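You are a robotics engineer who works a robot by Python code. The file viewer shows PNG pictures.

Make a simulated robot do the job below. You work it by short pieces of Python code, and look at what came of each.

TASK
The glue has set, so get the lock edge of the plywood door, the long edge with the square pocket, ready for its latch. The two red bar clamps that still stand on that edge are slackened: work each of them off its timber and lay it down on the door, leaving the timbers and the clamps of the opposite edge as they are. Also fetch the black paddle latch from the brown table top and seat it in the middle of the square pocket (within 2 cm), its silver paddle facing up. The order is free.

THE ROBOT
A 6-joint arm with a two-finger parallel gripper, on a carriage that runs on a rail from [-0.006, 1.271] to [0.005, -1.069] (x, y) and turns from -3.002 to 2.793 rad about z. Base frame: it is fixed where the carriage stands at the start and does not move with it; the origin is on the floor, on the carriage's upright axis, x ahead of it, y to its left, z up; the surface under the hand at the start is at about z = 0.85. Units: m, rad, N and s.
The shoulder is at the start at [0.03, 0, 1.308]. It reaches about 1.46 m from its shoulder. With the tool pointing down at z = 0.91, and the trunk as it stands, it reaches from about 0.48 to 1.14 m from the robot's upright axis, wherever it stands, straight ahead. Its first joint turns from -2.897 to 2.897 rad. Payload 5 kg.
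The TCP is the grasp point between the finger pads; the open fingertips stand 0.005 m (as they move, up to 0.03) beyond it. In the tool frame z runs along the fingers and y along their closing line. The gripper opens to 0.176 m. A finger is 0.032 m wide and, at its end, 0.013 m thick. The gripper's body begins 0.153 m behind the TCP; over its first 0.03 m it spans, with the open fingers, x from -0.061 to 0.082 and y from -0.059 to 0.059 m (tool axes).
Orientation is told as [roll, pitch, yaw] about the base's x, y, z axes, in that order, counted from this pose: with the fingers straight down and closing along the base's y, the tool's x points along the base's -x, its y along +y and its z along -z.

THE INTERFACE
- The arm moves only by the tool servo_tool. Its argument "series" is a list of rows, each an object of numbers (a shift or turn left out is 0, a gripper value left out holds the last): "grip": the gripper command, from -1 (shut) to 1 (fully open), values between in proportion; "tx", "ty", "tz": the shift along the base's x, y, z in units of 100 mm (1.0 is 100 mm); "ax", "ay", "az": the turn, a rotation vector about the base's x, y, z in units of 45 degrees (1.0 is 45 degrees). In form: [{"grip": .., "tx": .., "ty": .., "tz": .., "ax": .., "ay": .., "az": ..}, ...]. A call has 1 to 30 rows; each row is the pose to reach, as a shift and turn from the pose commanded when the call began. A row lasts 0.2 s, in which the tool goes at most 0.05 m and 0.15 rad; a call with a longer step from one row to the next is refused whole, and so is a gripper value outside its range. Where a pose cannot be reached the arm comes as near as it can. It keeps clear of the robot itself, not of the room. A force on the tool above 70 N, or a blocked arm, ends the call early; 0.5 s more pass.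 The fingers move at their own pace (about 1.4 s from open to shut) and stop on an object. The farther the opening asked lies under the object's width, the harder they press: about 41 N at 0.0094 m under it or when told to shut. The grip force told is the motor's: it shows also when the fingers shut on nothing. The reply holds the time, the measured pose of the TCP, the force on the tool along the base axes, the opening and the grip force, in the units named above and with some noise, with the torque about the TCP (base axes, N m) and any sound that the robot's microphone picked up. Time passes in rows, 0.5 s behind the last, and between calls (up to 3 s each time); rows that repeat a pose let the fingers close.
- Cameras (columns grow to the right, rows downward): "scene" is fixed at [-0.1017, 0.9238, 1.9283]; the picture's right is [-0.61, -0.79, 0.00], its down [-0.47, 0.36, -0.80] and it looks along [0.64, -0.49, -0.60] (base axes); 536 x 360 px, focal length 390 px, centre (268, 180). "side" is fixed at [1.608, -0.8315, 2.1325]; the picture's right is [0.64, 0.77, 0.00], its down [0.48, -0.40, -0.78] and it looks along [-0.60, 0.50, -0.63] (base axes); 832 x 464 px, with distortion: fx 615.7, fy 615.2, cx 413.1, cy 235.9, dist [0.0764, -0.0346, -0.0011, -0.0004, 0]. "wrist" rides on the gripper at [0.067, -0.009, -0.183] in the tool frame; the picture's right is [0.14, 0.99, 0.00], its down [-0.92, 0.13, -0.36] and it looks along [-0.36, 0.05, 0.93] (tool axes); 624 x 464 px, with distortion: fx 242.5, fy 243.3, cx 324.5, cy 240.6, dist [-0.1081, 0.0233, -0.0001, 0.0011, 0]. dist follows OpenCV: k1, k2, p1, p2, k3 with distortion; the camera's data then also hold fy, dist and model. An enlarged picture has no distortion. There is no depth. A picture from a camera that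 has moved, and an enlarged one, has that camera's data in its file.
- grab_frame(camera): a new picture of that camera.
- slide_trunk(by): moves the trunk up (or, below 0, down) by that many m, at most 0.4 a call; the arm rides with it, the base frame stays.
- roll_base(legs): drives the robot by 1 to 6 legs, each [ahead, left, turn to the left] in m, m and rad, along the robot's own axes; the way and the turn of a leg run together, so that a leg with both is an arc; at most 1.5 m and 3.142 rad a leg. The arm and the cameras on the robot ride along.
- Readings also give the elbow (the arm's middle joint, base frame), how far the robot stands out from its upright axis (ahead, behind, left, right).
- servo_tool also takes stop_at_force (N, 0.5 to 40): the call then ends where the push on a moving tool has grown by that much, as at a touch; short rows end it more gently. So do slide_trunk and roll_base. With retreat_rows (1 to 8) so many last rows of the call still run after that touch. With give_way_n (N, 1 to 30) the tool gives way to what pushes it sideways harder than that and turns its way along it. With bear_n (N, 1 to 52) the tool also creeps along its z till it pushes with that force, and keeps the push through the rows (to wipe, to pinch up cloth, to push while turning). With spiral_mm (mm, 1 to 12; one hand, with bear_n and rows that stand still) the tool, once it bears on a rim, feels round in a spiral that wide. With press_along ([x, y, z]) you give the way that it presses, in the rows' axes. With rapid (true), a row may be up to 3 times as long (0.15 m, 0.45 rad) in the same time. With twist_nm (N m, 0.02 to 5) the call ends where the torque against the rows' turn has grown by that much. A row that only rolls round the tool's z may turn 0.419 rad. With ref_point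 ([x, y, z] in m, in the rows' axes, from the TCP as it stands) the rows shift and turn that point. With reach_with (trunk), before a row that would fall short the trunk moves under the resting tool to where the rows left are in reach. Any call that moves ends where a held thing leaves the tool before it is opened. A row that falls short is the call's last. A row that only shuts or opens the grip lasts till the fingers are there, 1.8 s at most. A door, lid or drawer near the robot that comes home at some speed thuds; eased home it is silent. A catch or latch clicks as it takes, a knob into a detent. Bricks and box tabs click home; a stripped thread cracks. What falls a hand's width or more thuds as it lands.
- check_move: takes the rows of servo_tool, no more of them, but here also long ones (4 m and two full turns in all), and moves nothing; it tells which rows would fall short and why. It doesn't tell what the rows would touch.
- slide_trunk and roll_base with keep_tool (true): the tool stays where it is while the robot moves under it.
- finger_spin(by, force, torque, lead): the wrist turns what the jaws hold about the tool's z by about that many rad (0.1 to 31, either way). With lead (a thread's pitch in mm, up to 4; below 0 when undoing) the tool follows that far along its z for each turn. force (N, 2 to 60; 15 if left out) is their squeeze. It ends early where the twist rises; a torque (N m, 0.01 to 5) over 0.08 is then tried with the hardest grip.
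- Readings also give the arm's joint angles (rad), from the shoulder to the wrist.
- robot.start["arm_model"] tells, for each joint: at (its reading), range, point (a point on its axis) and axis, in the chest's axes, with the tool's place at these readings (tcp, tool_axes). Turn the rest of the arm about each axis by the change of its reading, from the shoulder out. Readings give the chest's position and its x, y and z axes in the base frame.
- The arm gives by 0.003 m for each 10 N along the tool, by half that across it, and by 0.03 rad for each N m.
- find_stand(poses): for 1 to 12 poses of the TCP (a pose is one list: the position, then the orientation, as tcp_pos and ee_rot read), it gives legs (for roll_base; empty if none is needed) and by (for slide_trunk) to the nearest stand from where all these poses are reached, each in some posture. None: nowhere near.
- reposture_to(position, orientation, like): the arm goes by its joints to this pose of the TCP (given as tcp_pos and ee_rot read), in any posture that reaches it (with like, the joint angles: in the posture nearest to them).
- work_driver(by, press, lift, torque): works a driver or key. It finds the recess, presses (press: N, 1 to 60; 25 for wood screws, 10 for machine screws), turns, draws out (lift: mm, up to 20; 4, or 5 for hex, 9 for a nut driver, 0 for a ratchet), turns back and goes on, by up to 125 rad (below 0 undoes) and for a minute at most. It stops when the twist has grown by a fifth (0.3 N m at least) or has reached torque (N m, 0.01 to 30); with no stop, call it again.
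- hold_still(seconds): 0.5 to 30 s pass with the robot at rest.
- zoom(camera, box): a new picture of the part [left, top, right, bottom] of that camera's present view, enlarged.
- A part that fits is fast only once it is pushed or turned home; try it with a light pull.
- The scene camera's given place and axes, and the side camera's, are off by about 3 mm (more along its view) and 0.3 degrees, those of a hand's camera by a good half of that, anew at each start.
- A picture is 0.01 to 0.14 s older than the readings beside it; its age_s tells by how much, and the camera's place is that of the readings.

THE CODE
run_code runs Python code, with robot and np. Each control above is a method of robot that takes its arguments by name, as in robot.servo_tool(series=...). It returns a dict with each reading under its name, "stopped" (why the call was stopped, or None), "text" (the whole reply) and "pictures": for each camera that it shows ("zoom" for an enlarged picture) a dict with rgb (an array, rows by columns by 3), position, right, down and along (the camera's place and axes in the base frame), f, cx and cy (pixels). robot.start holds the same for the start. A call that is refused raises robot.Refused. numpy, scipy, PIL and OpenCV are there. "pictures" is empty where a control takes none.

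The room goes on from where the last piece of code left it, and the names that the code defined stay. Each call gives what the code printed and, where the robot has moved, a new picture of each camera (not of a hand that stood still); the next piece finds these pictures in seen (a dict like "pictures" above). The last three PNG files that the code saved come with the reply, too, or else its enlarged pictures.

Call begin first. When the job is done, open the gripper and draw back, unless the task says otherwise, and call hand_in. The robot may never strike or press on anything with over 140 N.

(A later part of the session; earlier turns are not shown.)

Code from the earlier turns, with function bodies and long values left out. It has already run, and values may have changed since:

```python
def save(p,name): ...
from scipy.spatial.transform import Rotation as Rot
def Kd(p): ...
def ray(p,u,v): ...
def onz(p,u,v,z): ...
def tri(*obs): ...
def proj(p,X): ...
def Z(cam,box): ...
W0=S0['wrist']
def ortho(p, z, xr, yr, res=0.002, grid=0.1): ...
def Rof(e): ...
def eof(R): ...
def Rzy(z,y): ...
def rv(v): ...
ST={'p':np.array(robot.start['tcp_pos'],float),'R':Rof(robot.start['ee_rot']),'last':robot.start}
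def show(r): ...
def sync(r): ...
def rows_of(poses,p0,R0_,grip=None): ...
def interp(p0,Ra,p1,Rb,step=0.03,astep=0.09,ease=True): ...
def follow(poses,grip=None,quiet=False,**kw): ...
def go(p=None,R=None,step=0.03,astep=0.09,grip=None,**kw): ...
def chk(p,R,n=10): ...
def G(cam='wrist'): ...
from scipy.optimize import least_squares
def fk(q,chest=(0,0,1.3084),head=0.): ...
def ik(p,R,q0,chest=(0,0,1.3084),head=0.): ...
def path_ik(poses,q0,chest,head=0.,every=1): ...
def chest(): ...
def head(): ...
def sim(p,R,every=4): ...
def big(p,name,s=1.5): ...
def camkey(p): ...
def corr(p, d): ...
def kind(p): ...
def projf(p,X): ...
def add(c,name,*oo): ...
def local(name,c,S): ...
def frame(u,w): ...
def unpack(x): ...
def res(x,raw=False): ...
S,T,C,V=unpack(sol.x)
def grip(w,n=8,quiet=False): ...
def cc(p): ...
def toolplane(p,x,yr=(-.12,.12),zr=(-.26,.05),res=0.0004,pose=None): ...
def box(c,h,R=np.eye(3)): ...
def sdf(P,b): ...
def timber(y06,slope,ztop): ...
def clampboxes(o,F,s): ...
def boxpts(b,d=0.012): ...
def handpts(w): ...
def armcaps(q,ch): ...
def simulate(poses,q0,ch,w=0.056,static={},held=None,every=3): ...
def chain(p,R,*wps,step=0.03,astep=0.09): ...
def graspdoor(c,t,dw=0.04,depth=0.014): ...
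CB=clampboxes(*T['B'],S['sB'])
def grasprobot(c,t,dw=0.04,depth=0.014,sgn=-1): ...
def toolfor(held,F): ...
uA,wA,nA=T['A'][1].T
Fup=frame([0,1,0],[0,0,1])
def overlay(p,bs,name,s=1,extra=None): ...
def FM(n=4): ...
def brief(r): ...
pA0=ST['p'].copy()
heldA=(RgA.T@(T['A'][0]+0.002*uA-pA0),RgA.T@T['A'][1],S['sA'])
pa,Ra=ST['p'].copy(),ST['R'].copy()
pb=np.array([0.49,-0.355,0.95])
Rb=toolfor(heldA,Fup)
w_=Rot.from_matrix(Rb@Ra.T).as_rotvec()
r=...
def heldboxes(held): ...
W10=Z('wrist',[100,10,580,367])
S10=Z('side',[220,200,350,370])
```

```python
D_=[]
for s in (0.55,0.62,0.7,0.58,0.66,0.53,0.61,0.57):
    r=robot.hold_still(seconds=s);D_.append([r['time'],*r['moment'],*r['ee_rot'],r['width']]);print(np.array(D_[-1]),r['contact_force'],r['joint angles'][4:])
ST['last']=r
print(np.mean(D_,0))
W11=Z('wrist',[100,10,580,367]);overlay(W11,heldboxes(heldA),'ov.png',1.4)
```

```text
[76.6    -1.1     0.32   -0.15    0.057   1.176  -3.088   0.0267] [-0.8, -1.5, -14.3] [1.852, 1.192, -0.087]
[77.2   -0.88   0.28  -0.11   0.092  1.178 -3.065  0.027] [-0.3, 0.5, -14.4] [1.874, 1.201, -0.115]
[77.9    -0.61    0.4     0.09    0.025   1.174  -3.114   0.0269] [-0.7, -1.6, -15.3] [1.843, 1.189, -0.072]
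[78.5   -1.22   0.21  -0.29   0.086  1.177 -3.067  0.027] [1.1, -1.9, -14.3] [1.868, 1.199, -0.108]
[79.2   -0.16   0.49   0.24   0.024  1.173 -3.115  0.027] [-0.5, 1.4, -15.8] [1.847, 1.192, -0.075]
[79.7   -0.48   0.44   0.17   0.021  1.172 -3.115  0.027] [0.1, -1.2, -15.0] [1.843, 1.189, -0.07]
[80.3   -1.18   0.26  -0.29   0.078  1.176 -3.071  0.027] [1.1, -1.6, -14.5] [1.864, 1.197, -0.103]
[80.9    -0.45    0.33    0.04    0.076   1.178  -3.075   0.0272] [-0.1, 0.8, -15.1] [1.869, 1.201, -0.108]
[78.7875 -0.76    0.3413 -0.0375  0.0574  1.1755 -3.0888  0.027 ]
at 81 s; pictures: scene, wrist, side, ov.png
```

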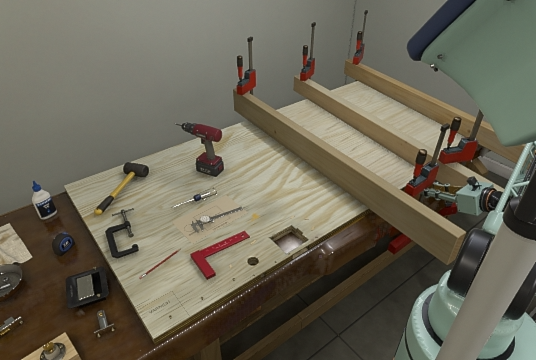

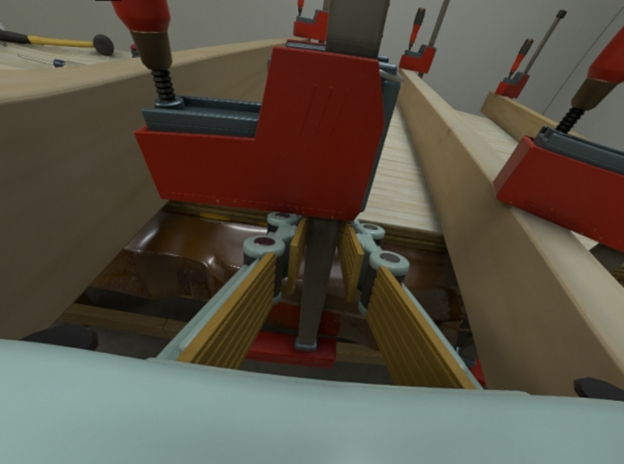

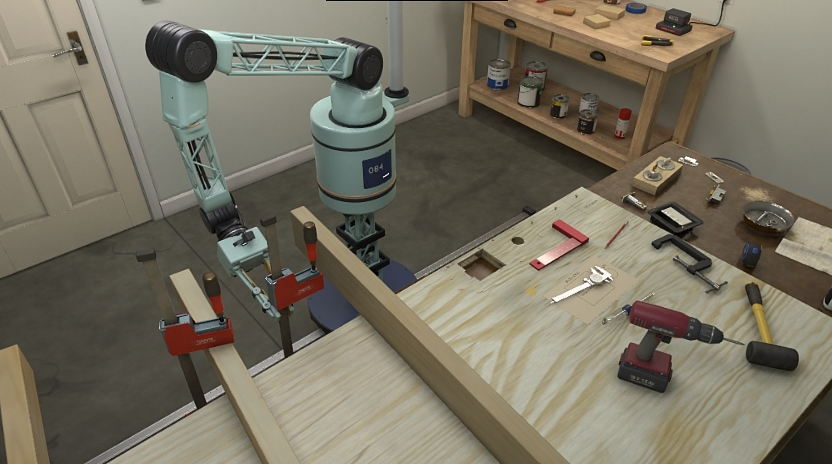

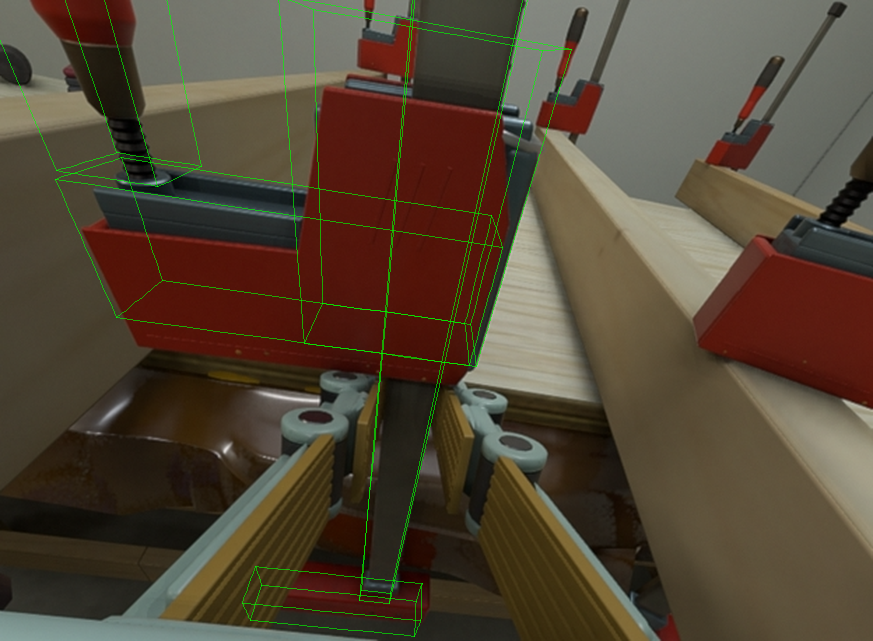

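```python
def fitheld(picks,held,c,verbose=True):
    # picks: (name,pic,u,v) of wrist pictures; fit pose in the tool frame (camera mount fixed)
    Rm=np.array([W0['right'],W0['down'],W0['along']])@Rof(robot.start['ee_rot'])
    Rm=np.array([[0.14,0.99,0.0],[-0.92,0.13,-0.36],[-0.36,0.05,0.93]])*0+Rm
    pm=np.array([0.067,-0.009,-0.183])
    def cam(p):
        q=dict(p);q['position']=pm;q['right'],q['down'],q['along']=Rm;return corr(q,C['wrist'])
    def f(x):
        o=held[0]+x[:3];F=rv(x[3:])@held[1];r=[]
        for n,p,u,v in picks: r+=list(projf(cam(p),o+F@local(n,c,S))-[u,v])
        return np.array(r)
    s=least_squares(f,np.zeros(6),x_scale=0.01,loss='soft_l1',f_scale=2)
    o=held[0]+s.x[:3];F=rv(s.x[3:])@held[1]
    if verbose:
        print('res',np.round(s.fun,1));print('TCP in clamp frame',F.T@(-o),'tool z in clamp frame',F.T@[0,0,1],'tool y',F.T@[0,1,0])
    return (o,F,held[2])
k=1/1.4
heldA2=fitheld([('c1',W11,458*k,386*k),('c2',W11,138*k,346*k),('c3',W11,82*k,227*k),('c4',W11,298*k,250*k),('c5',W11,323*k,87*k),('c6',W11,502*k,114*k),('l2',W11,430*k,593*k)],heldA,'A')
print(heldA[1].T@(-heldA[0]),heldA[1].T@[0,0,1])
def pivotpose(held,E,th,yaw=0.):
    # E: world point of the lower jaw's far bottom edge at u=0; th: bar angle over horizontal
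    F=rv([0,0,yaw])@frame([0,1,0],[np.cos(th),0,np.sin(th)])
    o=np.array(E)-F@np.array([0,-S['lh'],0.018]);R=F@held[1].T
    return o-R@held[0],R
E=np.array([0.655,-0.385,0.89]);yw=-0.07
p75,R75=pivotpose(heldA2,E+[0,0,0.04],np.radians(75),yw)
Rup=toolfor(heldA2,Fup)
poses=chain(ST['p'],ST['R'],([0.46,-0.35,0.96],Rup),([0.46,-0.35,1.27],None),(p75,R75))
q=simulate(poses,ST['last']['joint angles'],chest(),w=0.027,static={'cB':CB},held=heldA2,every=3)
for cy in (-0.1,-0.18):
    ch=(0,cy,1.309);print(cy)
    q2=q
    for yy in np.linspace(0.25,cy,8): q2,e=ik(p75,R75,q2,(0,yy,1.309))
    simulate([pivotpose(heldA2,E,np.radians(t),yw) for t in range(75,-1,-5)],q2,ch,w=0.027,static={'cB':CB},held=heldA2,every=1)
```

```text
res [ 0.6 -5.3  1.8 -0.7 -2.8 -1.   2.3  1.8 -1.6  0.8  0.3  0.2 -0.2  1.1]
TCP in clamp frame [ 0.0032  0.278  -0.0151] tool z in clamp frame [-0.0123 -0.4516  0.8921] tool y [-0.9996 -0.0156 -0.0217]
[-0.      0.2688 -0.0121] [ 0.     -0.3746  0.9272]
0 [ 0.475 -0.352  0.955] [ 1.34  1.1   2.11  1.84  1.16 -0.06] dq0.05  clamp-tA:55 clamp-door:73 body-tB:84 fing-door:90
3 [ 0.46  -0.35   0.988] [ 1.35  1.02  2.15  1.82  1.11 -0.01] dq0.03  clamp-tA:55 clamp-door:95 body-tB:95 clamp-cB:104
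6 [ 0.46  -0.35   1.073] [1.35 0.88 2.19 1.77 1.09 0.1 ] dq0.05  clamp-door:82 clamp-tA:87 clamp-cB:108 fing-cB:128
9 [ 0.46  -0.35   1.157] [1.35 0.74 2.2  1.7  1.07 0.24] dq0.05  clamp-tA:55 clamp-door:82 clamp-tB:116 clamp-cB:128
12 [ 0.46  -0.35   1.242] [1.35 0.6  2.19 1.62 1.05 0.41] dq0.06  clamp-tA:54 clamp-door:86 clamp-cB:110 clamp-tB:115
15 [ 0.469 -0.351  1.269] [1.33 0.56 2.17 1.59 1.03 0.49] dq0.02  clamp-tA:54 clamp-door:93 clamp-cB:104 clamp-tB:115
18 [ 0.542 -0.362  1.264] [1.2  0.56 2.1  1.63 0.9  0.6 ] dq0.05  clamp-door:54 clamp-tA:61 clamp-cB:90 clamp-tB:111
21 [ 0.625 -0.374  1.257] [1.07 0.58 1.98 1.61 0.75 0.77] dq0.06  clamp-door:43 clamp-tA:69 clamp-cB:92 clamp-tB:107
24 [ 0.698 -0.384  1.252] [0.97 0.62 1.85 1.5  0.62 0.99] dq0.06  clamp-door:40 clamp-tA:74 clamp-tB:104 clamp-cB:106
25 [ 0.707 -0.385  1.251] [0.96 0.62 1.84 1.48 0.61 1.02] dq0.03  clamp-door:40 clamp-tA:75 clamp-tB:104 clamp-cB:109
-0.1
0 [ 0.707 -0.385  1.211] [0.55 0.46 2.4  2.5  0.59 0.24] dq0.11  clamp-door:-0 arm-tA:63 clamp-tA:75 clamp-tB:104
1 [ 0.735 -0.387  1.205] [0.51 0.47 2.3  2.41 0.43 0.38] dq0.16  clamp-door:-0 arm-tA:63 clamp-tA:75 clamp-tB:104
2 [ 0.762 -0.389  1.197] [0.47 0.49 2.2  2.2  0.29 0.63] dq0.25  clamp-door:-0 arm-tA:63 clamp-tA:75 clamp-tB:104
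3 [ 0.788 -0.391  1.187] [0.44 0.52 2.09 1.69 0.19 1.16] dq0.53  clamp-door:-0 arm-tA:63 clamp-tA:75 clamp-tB:104
4 [ 0.813 -0.393  1.174] [0.42 0.57 1.98 0.89 0.19 1.97] dq0.82  clamp-door:-0 arm-tA:63 clamp-tA:75 clamp-tB:104
5 [ 0.837 -0.395  1.159] [0.39 0.62 1.87 0.42 0.28 2.47] dq0.49  clamp-door:-0 arm-tA:63 clamp-tA:75 clamp-tB:104
6 [ 0.86  -0.396  1.142] [0.37 0.68 1.76 0.21 0.41 2.69] dq0.22  clamp-door:-0 arm-tA:63 clamp-tA:75 clamp-tB:104
7 [ 0.881 -0.398  1.123] [0.36 0.74 1.64 0.1  0.54 2.8 ] dq0.13  clamp-door:-0 arm-tA:63 clamp-tA:75 clamp-tB:104
8 [ 0.901 -0.399  1.103] [0.34 0.81 1.52 0.04 0.67 2.87] dq0.13  clamp-door:-0 arm-tA:63 clamp-tA:75 clamp-tB:104
9 [ 0.918 -0.4    1.08 ] [0.33 0.89 1.39 0.   0.81 2.91] dq0.14  clamp-door:-0 arm-tA:63 clamp-tA:75 clamp-tB:104
10 [ 0.934 -0.401  1.057] [ 0.31  0.97  1.25 -0.02  0.95  2.93] dq0.14  clamp-door:-0 arm-tA:63 clamp-tA:75 clamp-tB:104
11 [ 0.947 -0.402  1.032] [ 0.3   1.06  1.11 -0.04  1.09  2.95] dq0.15  clamp-door:-0 arm-tA:63 clamp-tA:75 clamp-tB:105
12 [ 0.959 -0.403  1.006] [ 0.3   1.16  0.94 -0.06  1.24  2.96] dq0.17  clamp-door:-0 arm-tA:63 clamp-tA:75 fing-door:85
13 [ 0.967 -0.404  0.979] [ 0.29  1.27  0.74 -0.08  1.41  2.97] dq0.20  clamp-door:-0 fing-door:57 arm-tA:63 clamp-tA:75
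14 [ 0.974 -0.404  0.951] [ 0.28  1.43  0.45 -0.09  1.64  2.96] dq0.29  clamp-door:-0 fing-door:29 arm-tA:63 clamp-tA:75
15 [ 0.978 -0.404  0.923] [ 0.28  1.58  0.16 -0.11  1.82  2.95] dq0.28 ERR0.015 clamp-door:0 fing-door:0 arm-tA:63 clamp-tA:75
-0.18
0 [ 0.707 -0.385  1.211] [0.4  0.43 2.47 2.73 0.62 0.14] dq0.09  clamp-door:-0 arm-tA:61 clamp-tA:75 clamp-tB:104
1 [ 0.735 -0.387  1.205] [0.37 0.44 2.37 2.67 0.44 0.23] dq0.18  clamp-door:-0 arm-tA:61 clamp-tA:75 clamp-tB:104
2 [ 0.762 -0.389  1.197] [0.35 0.46 2.26 2.54 0.28 0.39] dq0.16  clamp-door:-0 arm-tA:61 clamp-tA:75 clamp-tB:104
3 [ 0.788 -0.391  1.187] [0.33 0.49 2.16 2.11 0.15 0.83] dq0.44  clamp-door:-0 arm-tA:61 clamp-tA:75 clamp-tB:104
4 [ 0.813 -0.393  1.174] [0.31 0.54 2.05 0.94 0.12 2.02] dq1.19  clamp-door:-0 arm-tA:61 clamp-tA:75 clamp-tB:104
5 [ 0.837 -0.395  1.159] [0.29 0.59 1.94 0.33 0.23 2.64] dq0.62  clamp-door:-0 arm-tA:61 clamp-tA:75 clamp-tB:104
6 [ 0.86  -0.396  1.142] [0.27 0.65 1.82 0.15 0.36 2.83] dq0.19  clamp-door:-0 arm-tA:61 clamp-tA:75 clamp-tB:104
7 [ 0.881 -0.398  1.123] [0.26 0.71 1.71 0.07 0.5  2.92] dq0.14  clamp-door:-0 arm-tA:61 clamp-tA:75 clamp-tB:104
8 [ 0.901 -0.399  1.103] [0.25 0.78 1.59 0.02 0.63 2.97] dq0.14  clamp-door:-0 arm-tA:61 clamp-tA:75 clamp-tB:104
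9 [ 0.918 -0.4    1.08 ] [ 0.24  0.86  1.46 -0.    0.77  3.  ] dq0.14  clamp-door:-0 arm-tA:61 clamp-tA:75 clamp-tB:104
10 [ 0.934 -0.401  1.057] [ 0.24  0.94  1.33 -0.01  0.91  3.  ] dq0.14 ERR0.003 clamp-door:-0 arm-tA:61 clamp-tA:75 clamp-tB:104
11 [ 0.947 -0.402  1.032] [ 0.23  1.03  1.19 -0.02  1.05  3.  ] dq0.14 ERR0.006 clamp-door:-0 arm-tA:61 clamp-tA:75 clamp-tB:105
12 [ 0.959 -0.403  1.006] [ 0.23  1.12  1.03 -0.03  1.19  3.  ] dq0.15 ERR0.008 clamp-door:-0 arm-tA:61 clamp-tA:75 fing-door:85
13 [ 0.967 -0.404  0.979] [ 0.22  1.22  0.85 -0.04  1.35  3.  ] dq0.18 ERR0.009 clamp-door:-0 fing-door:57 arm-tA:61 clamp-tA:75
14 [ 0.974 -0.404  0.951] [ 0.22  1.35  0.63 -0.06  1.54  3.  ] dq0.23 ERR0.010 clamp-door:-0 fing-door:29 arm-tA:61 clamp-tA:75
15 [ 0.978 -0.404  0.923] [ 0.21  1.63  0.06 -0.08  1.92  3.  ] dq0.57 ERR0.005 clamp-door:0 fing-door:0 arm-tA:61 clamp-tA:75
at 81 s; pictures: none, as the robot has not moved
```

```python
E=np.array([0.675,-0.385,0.89]);yw=-0.04
p90,R90=pivotpose(heldA2,E+[0,0,0.04],np.radians(88),yw)
print(p90)
poses=chain(ST['p'],ST['R'],([0.46,-0.35,0.96],Rup),([0.46,-0.35,1.27],None),(p90,R90),step=0.025,astep=0.04)
r=follow(poses)
W12=Z('wrist',[100,10,580,367]);overlay(W12,heldboxes(heldA2),'ov.png',1.4)
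```

```text
[ 0.6534 -0.3809  1.2546]
t 87.3 stop None p [ 0.6553 -0.3838  1.2554] rot [0.067 1.074 3.131] F [1.8, -2.2, -18.5] M [-1.94, -0.66, -0.45] w 0.0266 g 40.6 q [1.066, 0.637, 0.0, 1.995, 1.833, 0.859, 0.529]
   > joints allow a turn about the tool's z of: [2.269, -3.491]
at 87 s; pictures: scene, wrist, side, ov.png
```

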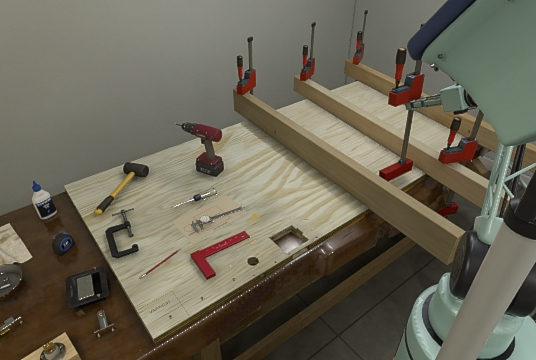

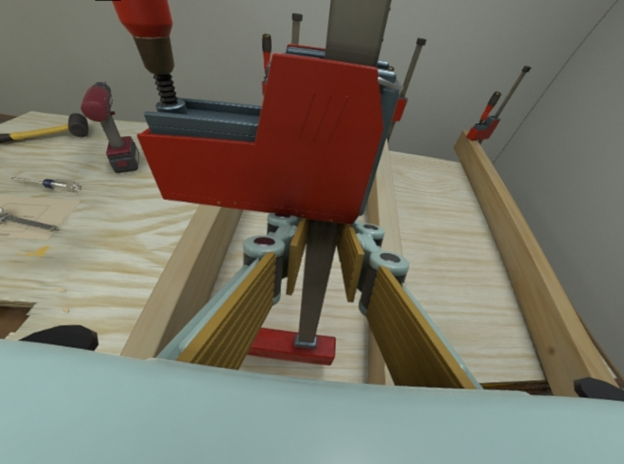

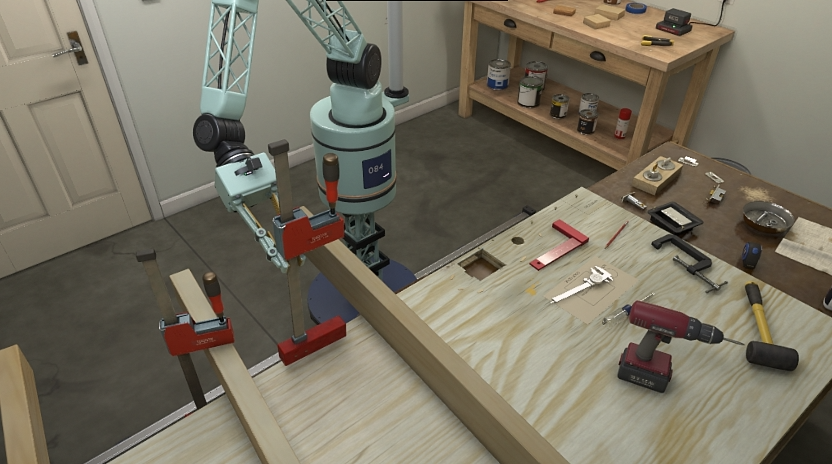

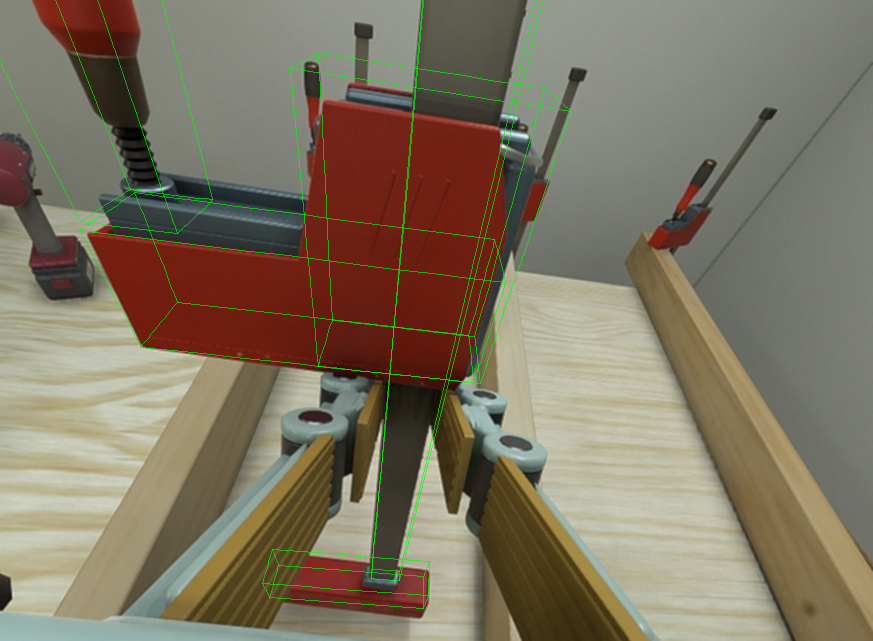

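```python
r=go(p90-[0,0,0.033],step=0.012,quiet=True);brief(r)
for k in range(10):
    r=follow([(ST['p']-[0,0,0.002],ST['R'])]*3,quiet=True);brief(r)
    if r.get('mean force',r['contact_force'])[2]>-5: break
W13=Z('wrist',[100,10,580,367]);overlay(W13,heldboxes(heldA2),'ov.png',1.4)
S13=Z('side',[230,190,370,380]);overlay(S13,heldboxes(heldA2),'ov2.png',1.5)
```

```text
p [ 0.6539 -0.3839  1.2223] F [0.4, -0.5, -22.0] M [-1.68, -0.35, -0.36] w 0.0266 
p [ 0.6537 -0.3834  1.2201] F [0.1, -0.63, -20.08] M [-2.14, -0.55, -0.5] w 0.0266 
p [ 0.6523 -0.3793  1.2155] F [-0.06, 0.53, -20.3] M [0.24, 0.89, 0.42] w 0.0266 
p [ 0.6539 -0.3819  1.2151] F [-0.35, 0.19, -19.57] M [-0.49, 0.62, 0.11] w 0.0266 
p [ 0.652  -0.381   1.2142] F [-0.06, 0.01, -17.66] M [-1.06, -0.45, -0.26] w 0.0266 
p [ 0.6527 -0.3812  1.2126] F [-0.1, -0.21, -11.5] M [0.02, 0.42, 0.15] w 0.0266 
p [ 0.6522 -0.3812  1.2126] F [0.33, -1.31, -3.95] M [0.0, 0.29, 0.11] w 0.0266
at 94 s; pictures: scene, wrist, side, ov.png, ov2.png
```

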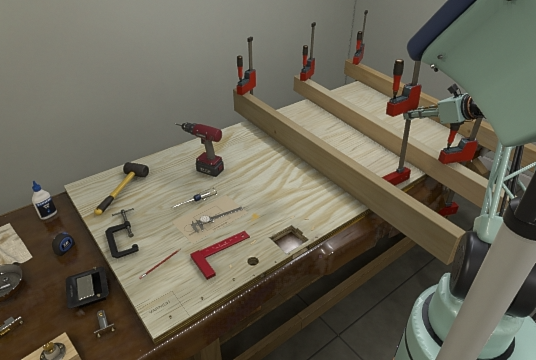

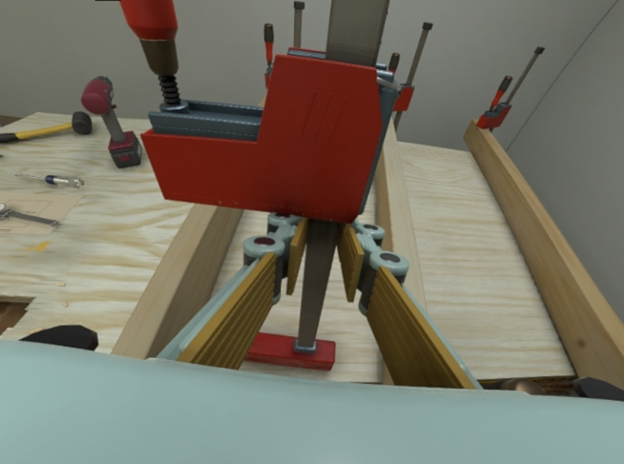

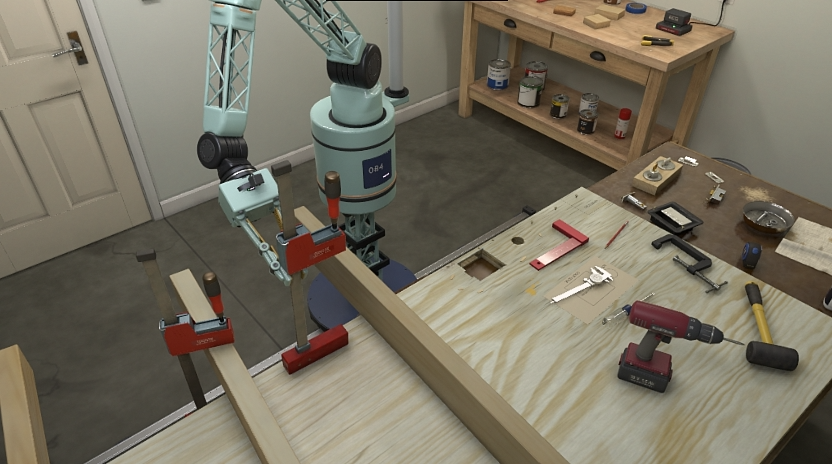

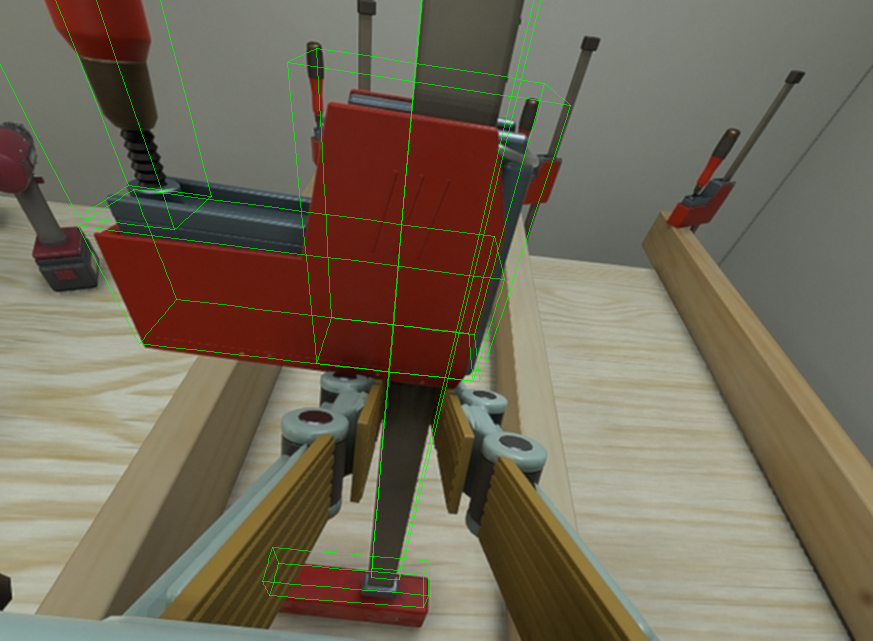

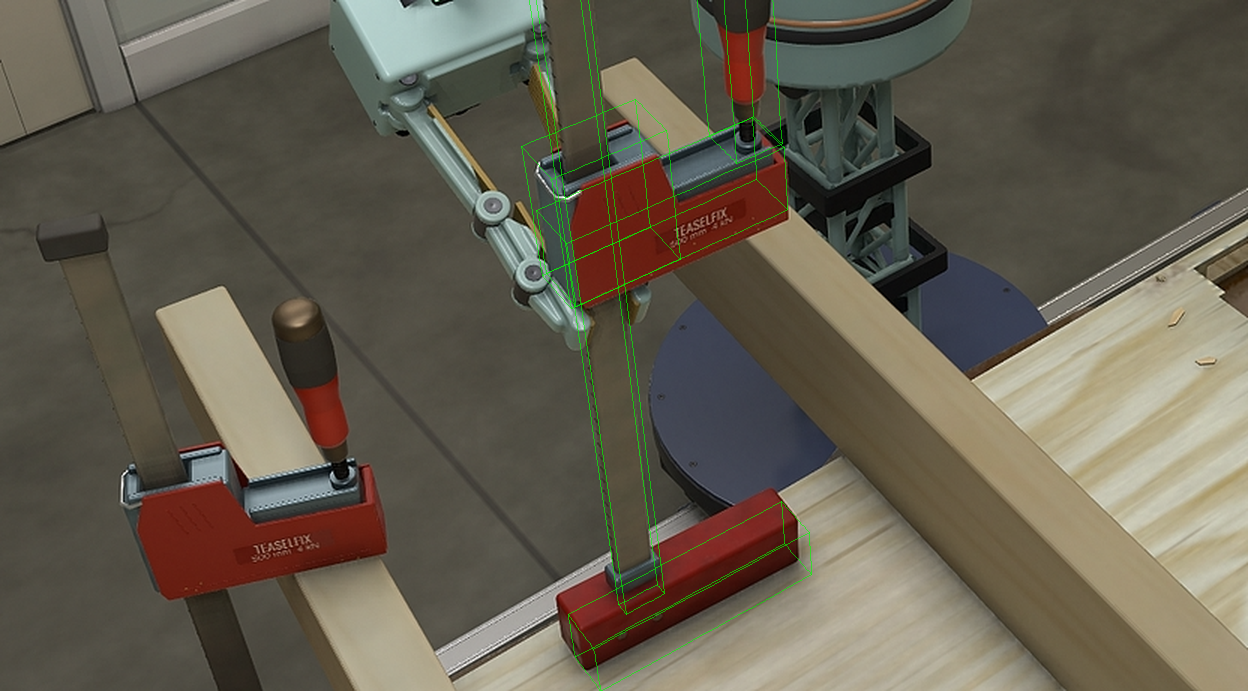

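```python
def fitworld(picks,T0,c):
    def f(x):
        o=T0[0]+x[:3];F=rv(x[3:])@T0[1];r=[]
        for n,p,u,v in picks:
            X=o+F@loc2(n,c);d=np.linalg.norm(X-p['position'])
            r+=list((projf(cc(p),X)-[u,v])/np.hypot(1.5,0.001*p['f']/d))
        return np.array(r)
    s=least_squares(f,np.zeros(6),x_scale=0.01,loss='soft_l1')
    o=T0[0]+s.x[:3];F=rv(s.x[3:])@T0[1]
    print('res',np.round(s.fun,1));print('o',o,'u',F[:,0],'w',F[:,1],'n',F[:,2]);return o,F
def loc2(n,c):
    if n=='m1': return np.array([S['lb'],-S['lh'],S['hl']])
    if n=='m4': return np.array([S['lf'],-S['lh'],S['hl']])
    return local(n,c,S)
k=1/1.4;k2=1/1.5
pk=[('c1',W13,458*k,388*k),('c2',W13,145*k,348*k),('c3',W13,95*k,233*k),('c4',W13,304*k,256*k),('c5',W13,329*k,103*k),('c6',W13,497*k,127*k),('l2',W13,429*k,602*k),('l1',W13,423*k,627*k),
('f1',S13,581*k2,308*k2),('f2',S13,788*k2,221*k2),('f3',S13,786*k2,163*k2),('f4',S13,675*k2,205*k2),('f5',S13,660*k2,156*k2),('f6',S13,580*k2,188*k2),('m1',S13,587*k2,671*k2),('m4',S13,800*k2,560*k2)]
pn=np.array(ST['last']['tcp_pos']);Rn=Rof(ST['last']['ee_rot'])
TA=fitworld(pk,(pn+Rn@heldA2[0],Rn@heldA2[1]),'A')
heldA3=(Rn.T@(TA[0]-pn),Rn.T@TA[1],S['sA'])
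print('TCP in clamp',TA[1].T@(pn-TA[0]),TA[1].T@Rn[:,2])
print('cmd',ST['p'],eof(ST['R']),'meas',pn,eof(Rn))
r=robot.hold_still(seconds=1);brief(r)
sc=Z('scene',[350,50,470,200])
overlay(sc,clampboxes(*TA,S['sA']),'ov.png',2)
```

```text
res [-0.3 -0.7  0.9 -0.3 -0.2 -1.2  0.6  0.7 -0.2  0.1  0.4  0.7 -0.7  5.3 -0.7  0.5  1.3  0.2 -0.3 -0.8 -0.2 -1.4  0.9  0.1 -0.6 -0.4  0.9 -0.6 -0.1  1.8 -0.8
  1.6]
o [ 0.6417 -0.3856  0.9306] u [ 0.0606  0.9982 -0.004 ] w [ 0.0845 -0.0012  0.9964] n [ 0.9946 -0.0607 -0.0844]
TCP in clamp [ 0.0039  0.2819 -0.0136] [ 0.0035 -0.4025  0.9154]
cmd [ 0.6534 -0.3809  1.2096] [-0.0308  1.067   3.0524] meas [ 0.6522 -0.3812  1.2126] [-0.02   1.072  3.06 ]
p [ 0.6526 -0.3821  1.2132] F [0.48, -1.54, -1.08] M [0.0, 0.24, 0.15] w 0.0266
at 95 s; pictures: scene, wrist, side, ov.png
```

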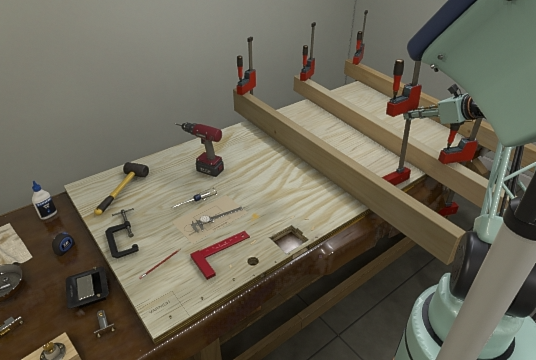

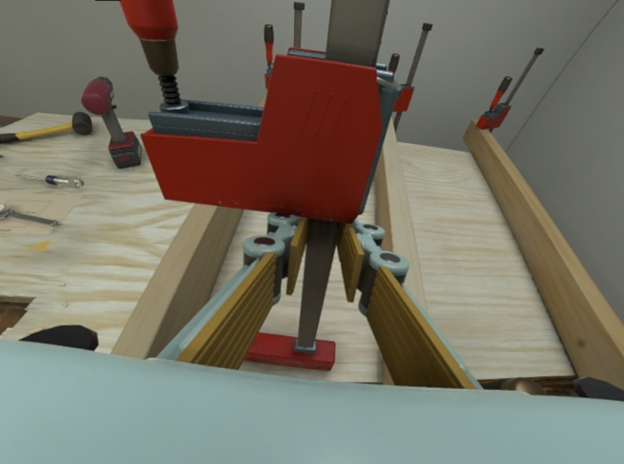

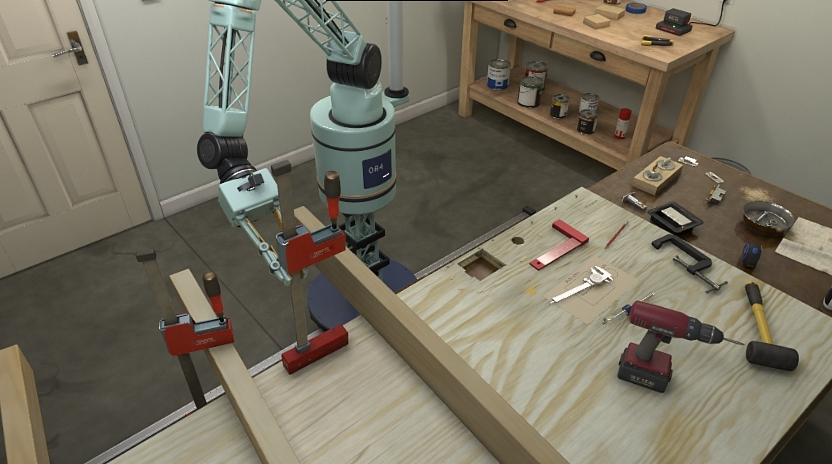

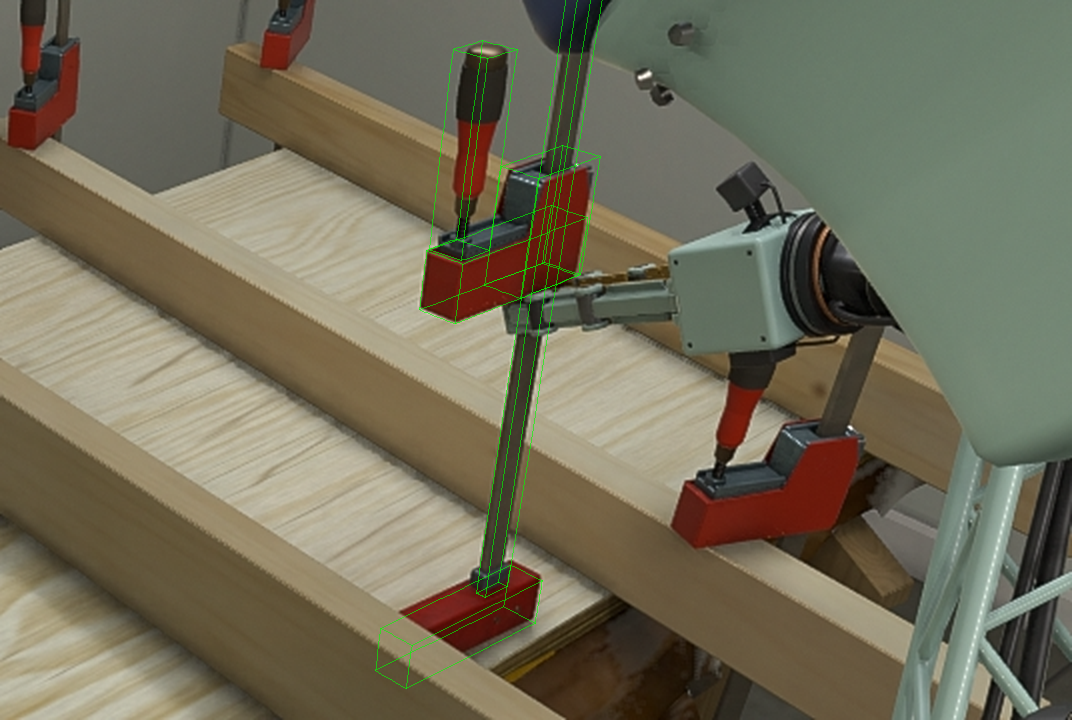

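```python
def rotabout(p,R,c,w):
    Q=rv(w);return c+Q@(p-c),Q@R
Eedge=TA[0]+TA[1]@np.array([0,-0.042,0.018]);print(Eedge)
ang=np.arctan2(TA[1][:,1]@np.array([0.998,-0.06,0]),TA[1][2,1]);print(np.degrees(ang))
ax=np.array([0.0606,0.998,0])
poses=[rotabout(ST['p'],ST['R'],Eedge,-ax*ang*t) for t in np.linspace(0.1,1,10)]
poses=[(p+np.array([0,-0.0005,0]),R) for p,R in poses]
r=follow(poses+[poses[-1]]*3);brief(r)
W14=Z('wrist',[100,10,580,367]);overlay(W14,heldboxes(heldA3),'ov.png',1.4)
S14=Z('side',[220,140,370,380]);overlay(S14,heldboxes(heldA3),'ov2.png',2)
sc=Z('scene',[350,50,470,200]);overlay(sc,heldboxes(heldA3),'ov3.png',2)
print(Rof(r['ee_rot'])@heldA3[1])
```

```text
[ 0.6561 -0.3866  0.8872]
4.839470621285142
t 97.4 stop None p [ 0.625  -0.3792  1.2121] rot [-0.026  1.154  3.058] F [1.4, 1.9, -0.1] M [-0.12, 0.22, 0.15] w 0.0266 g 40.3 q [1.122, 0.719, 0.0, 2.046, 1.885, 1.004, 0.405]
   > mean force: [0.93, 0.73, -0.71]
   > joints allow a turn about the tool's z of: [2.618, -3.316]
p [ 0.625  -0.3792  1.2121] F [0.93, 0.73, -0.71] M [-0.12, 0.22, 0.15] w 0.0266 
[[ 0.0575  0.0026  0.9983]
 [ 0.9983  0.0031 -0.0575]
 [-0.0033  1.     -0.0024]]
at 97 s; pictures: scene, wrist, side, ov.png, ov2.png, ov3.png
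```

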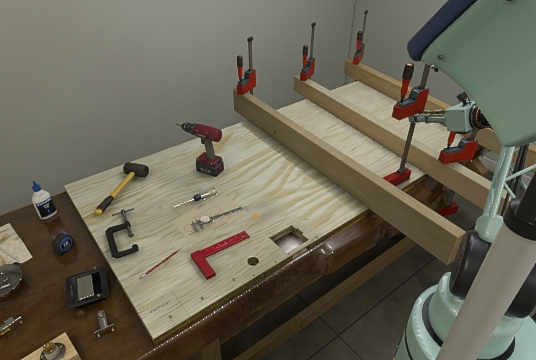

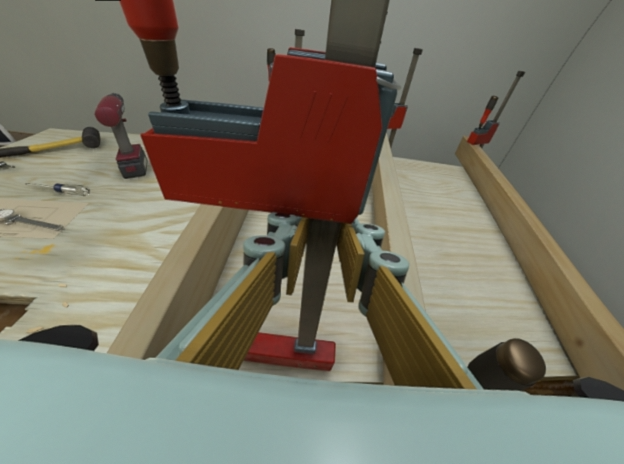

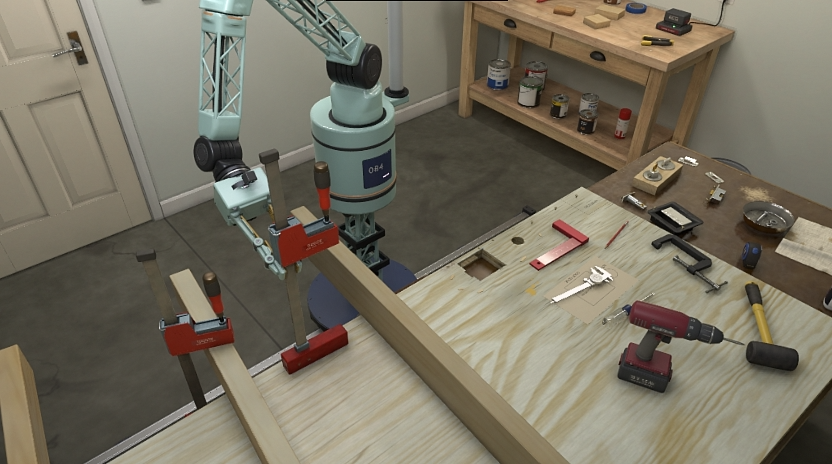

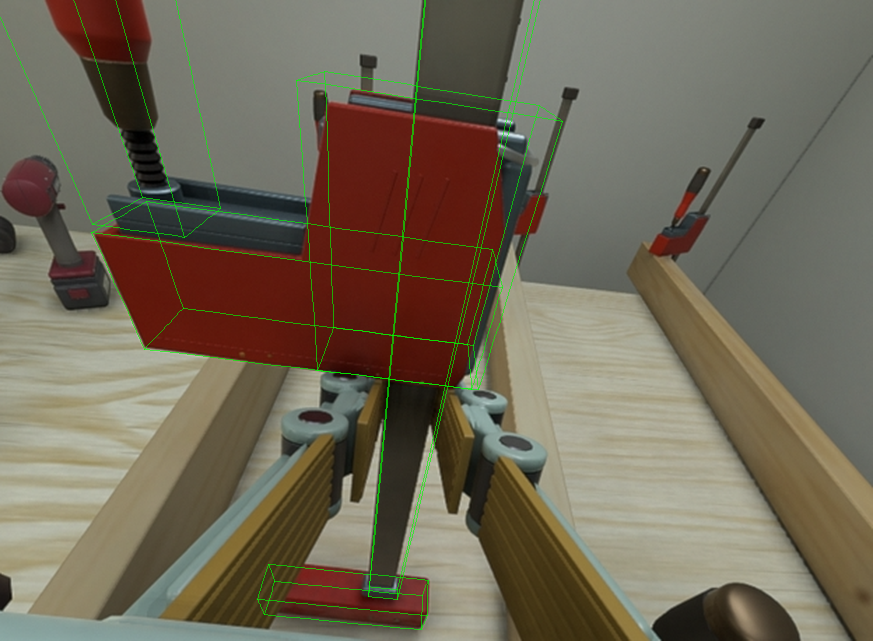

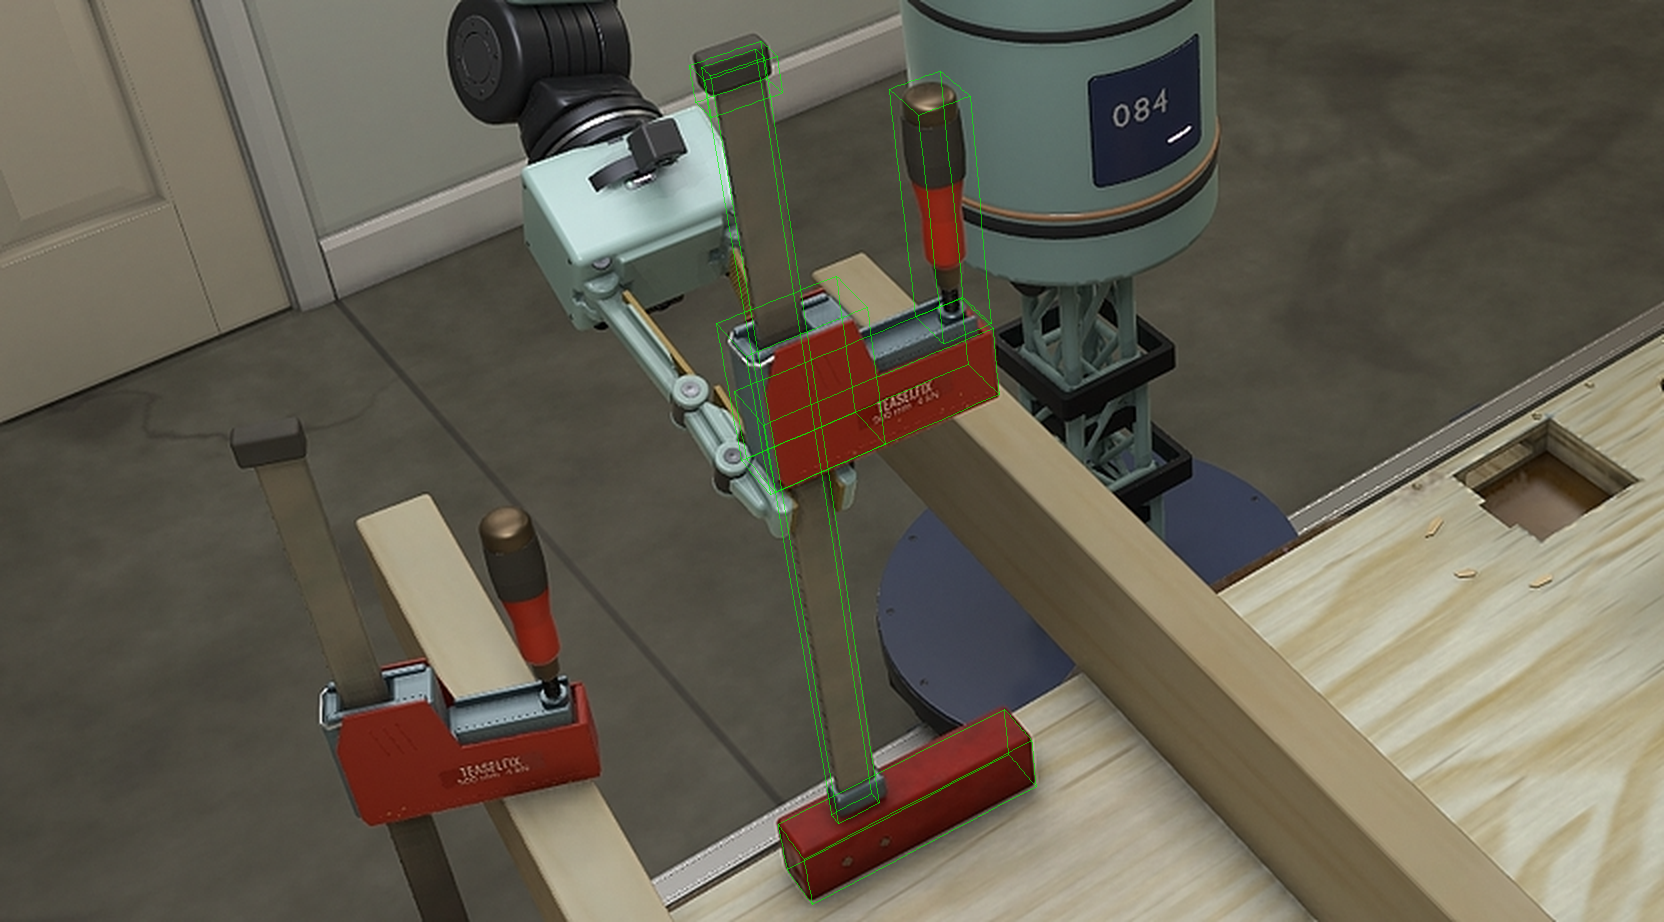

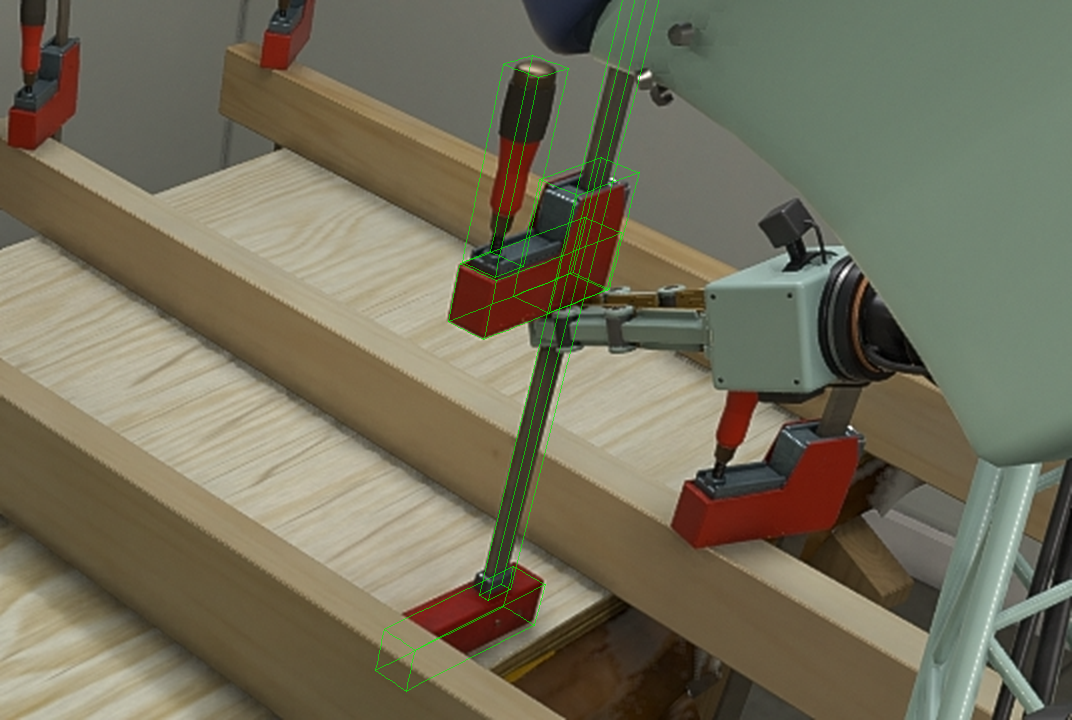

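```python
pn=np.array(ST['last']['tcp_pos']);Rn=Rof(ST['last']['ee_rot'])
TA=(pn+Rn@heldA3[0],frame(Rn@heldA3[1][:,0],[0,0,1]))
r=robot.servo_tool(series=[{'grip':w/0.088-1} for w in (0.018,0.018,0.022,0.022,0.0255,0.0255,0.0255,0.029,0.029,0.034,0.034,0.042,0.042,0.042)]);show(r);ST['last']=r
CA=clampboxes(*TA,S['sA'])
W15=Z('wrist',[100,10,580,367]);overlay(W15,CA,'ov.png',1.4)
S15=Z('side',[220,140,370,380]);overlay(S15,CA,'ov2.png',1.5)
```

```text
t 101.5 stop None p [ 0.6246 -0.3807  1.2116] rot [-0.017  1.16   3.065] F [-1.9, -0.3, -2.2] M [0.0, -0.01, 0.03] w 0.0424 g 0.2 q [1.124, 0.719, 0.0, 2.047, 1.888, 1.009, 0.396]
   > mean force: [0.11, 0.55, -7.51]
   > joints allow a turn about the tool's z of: [2.618, -3.316]
at 101 s; pictures: scene, wrist, side, ov.png, ov2.png
```

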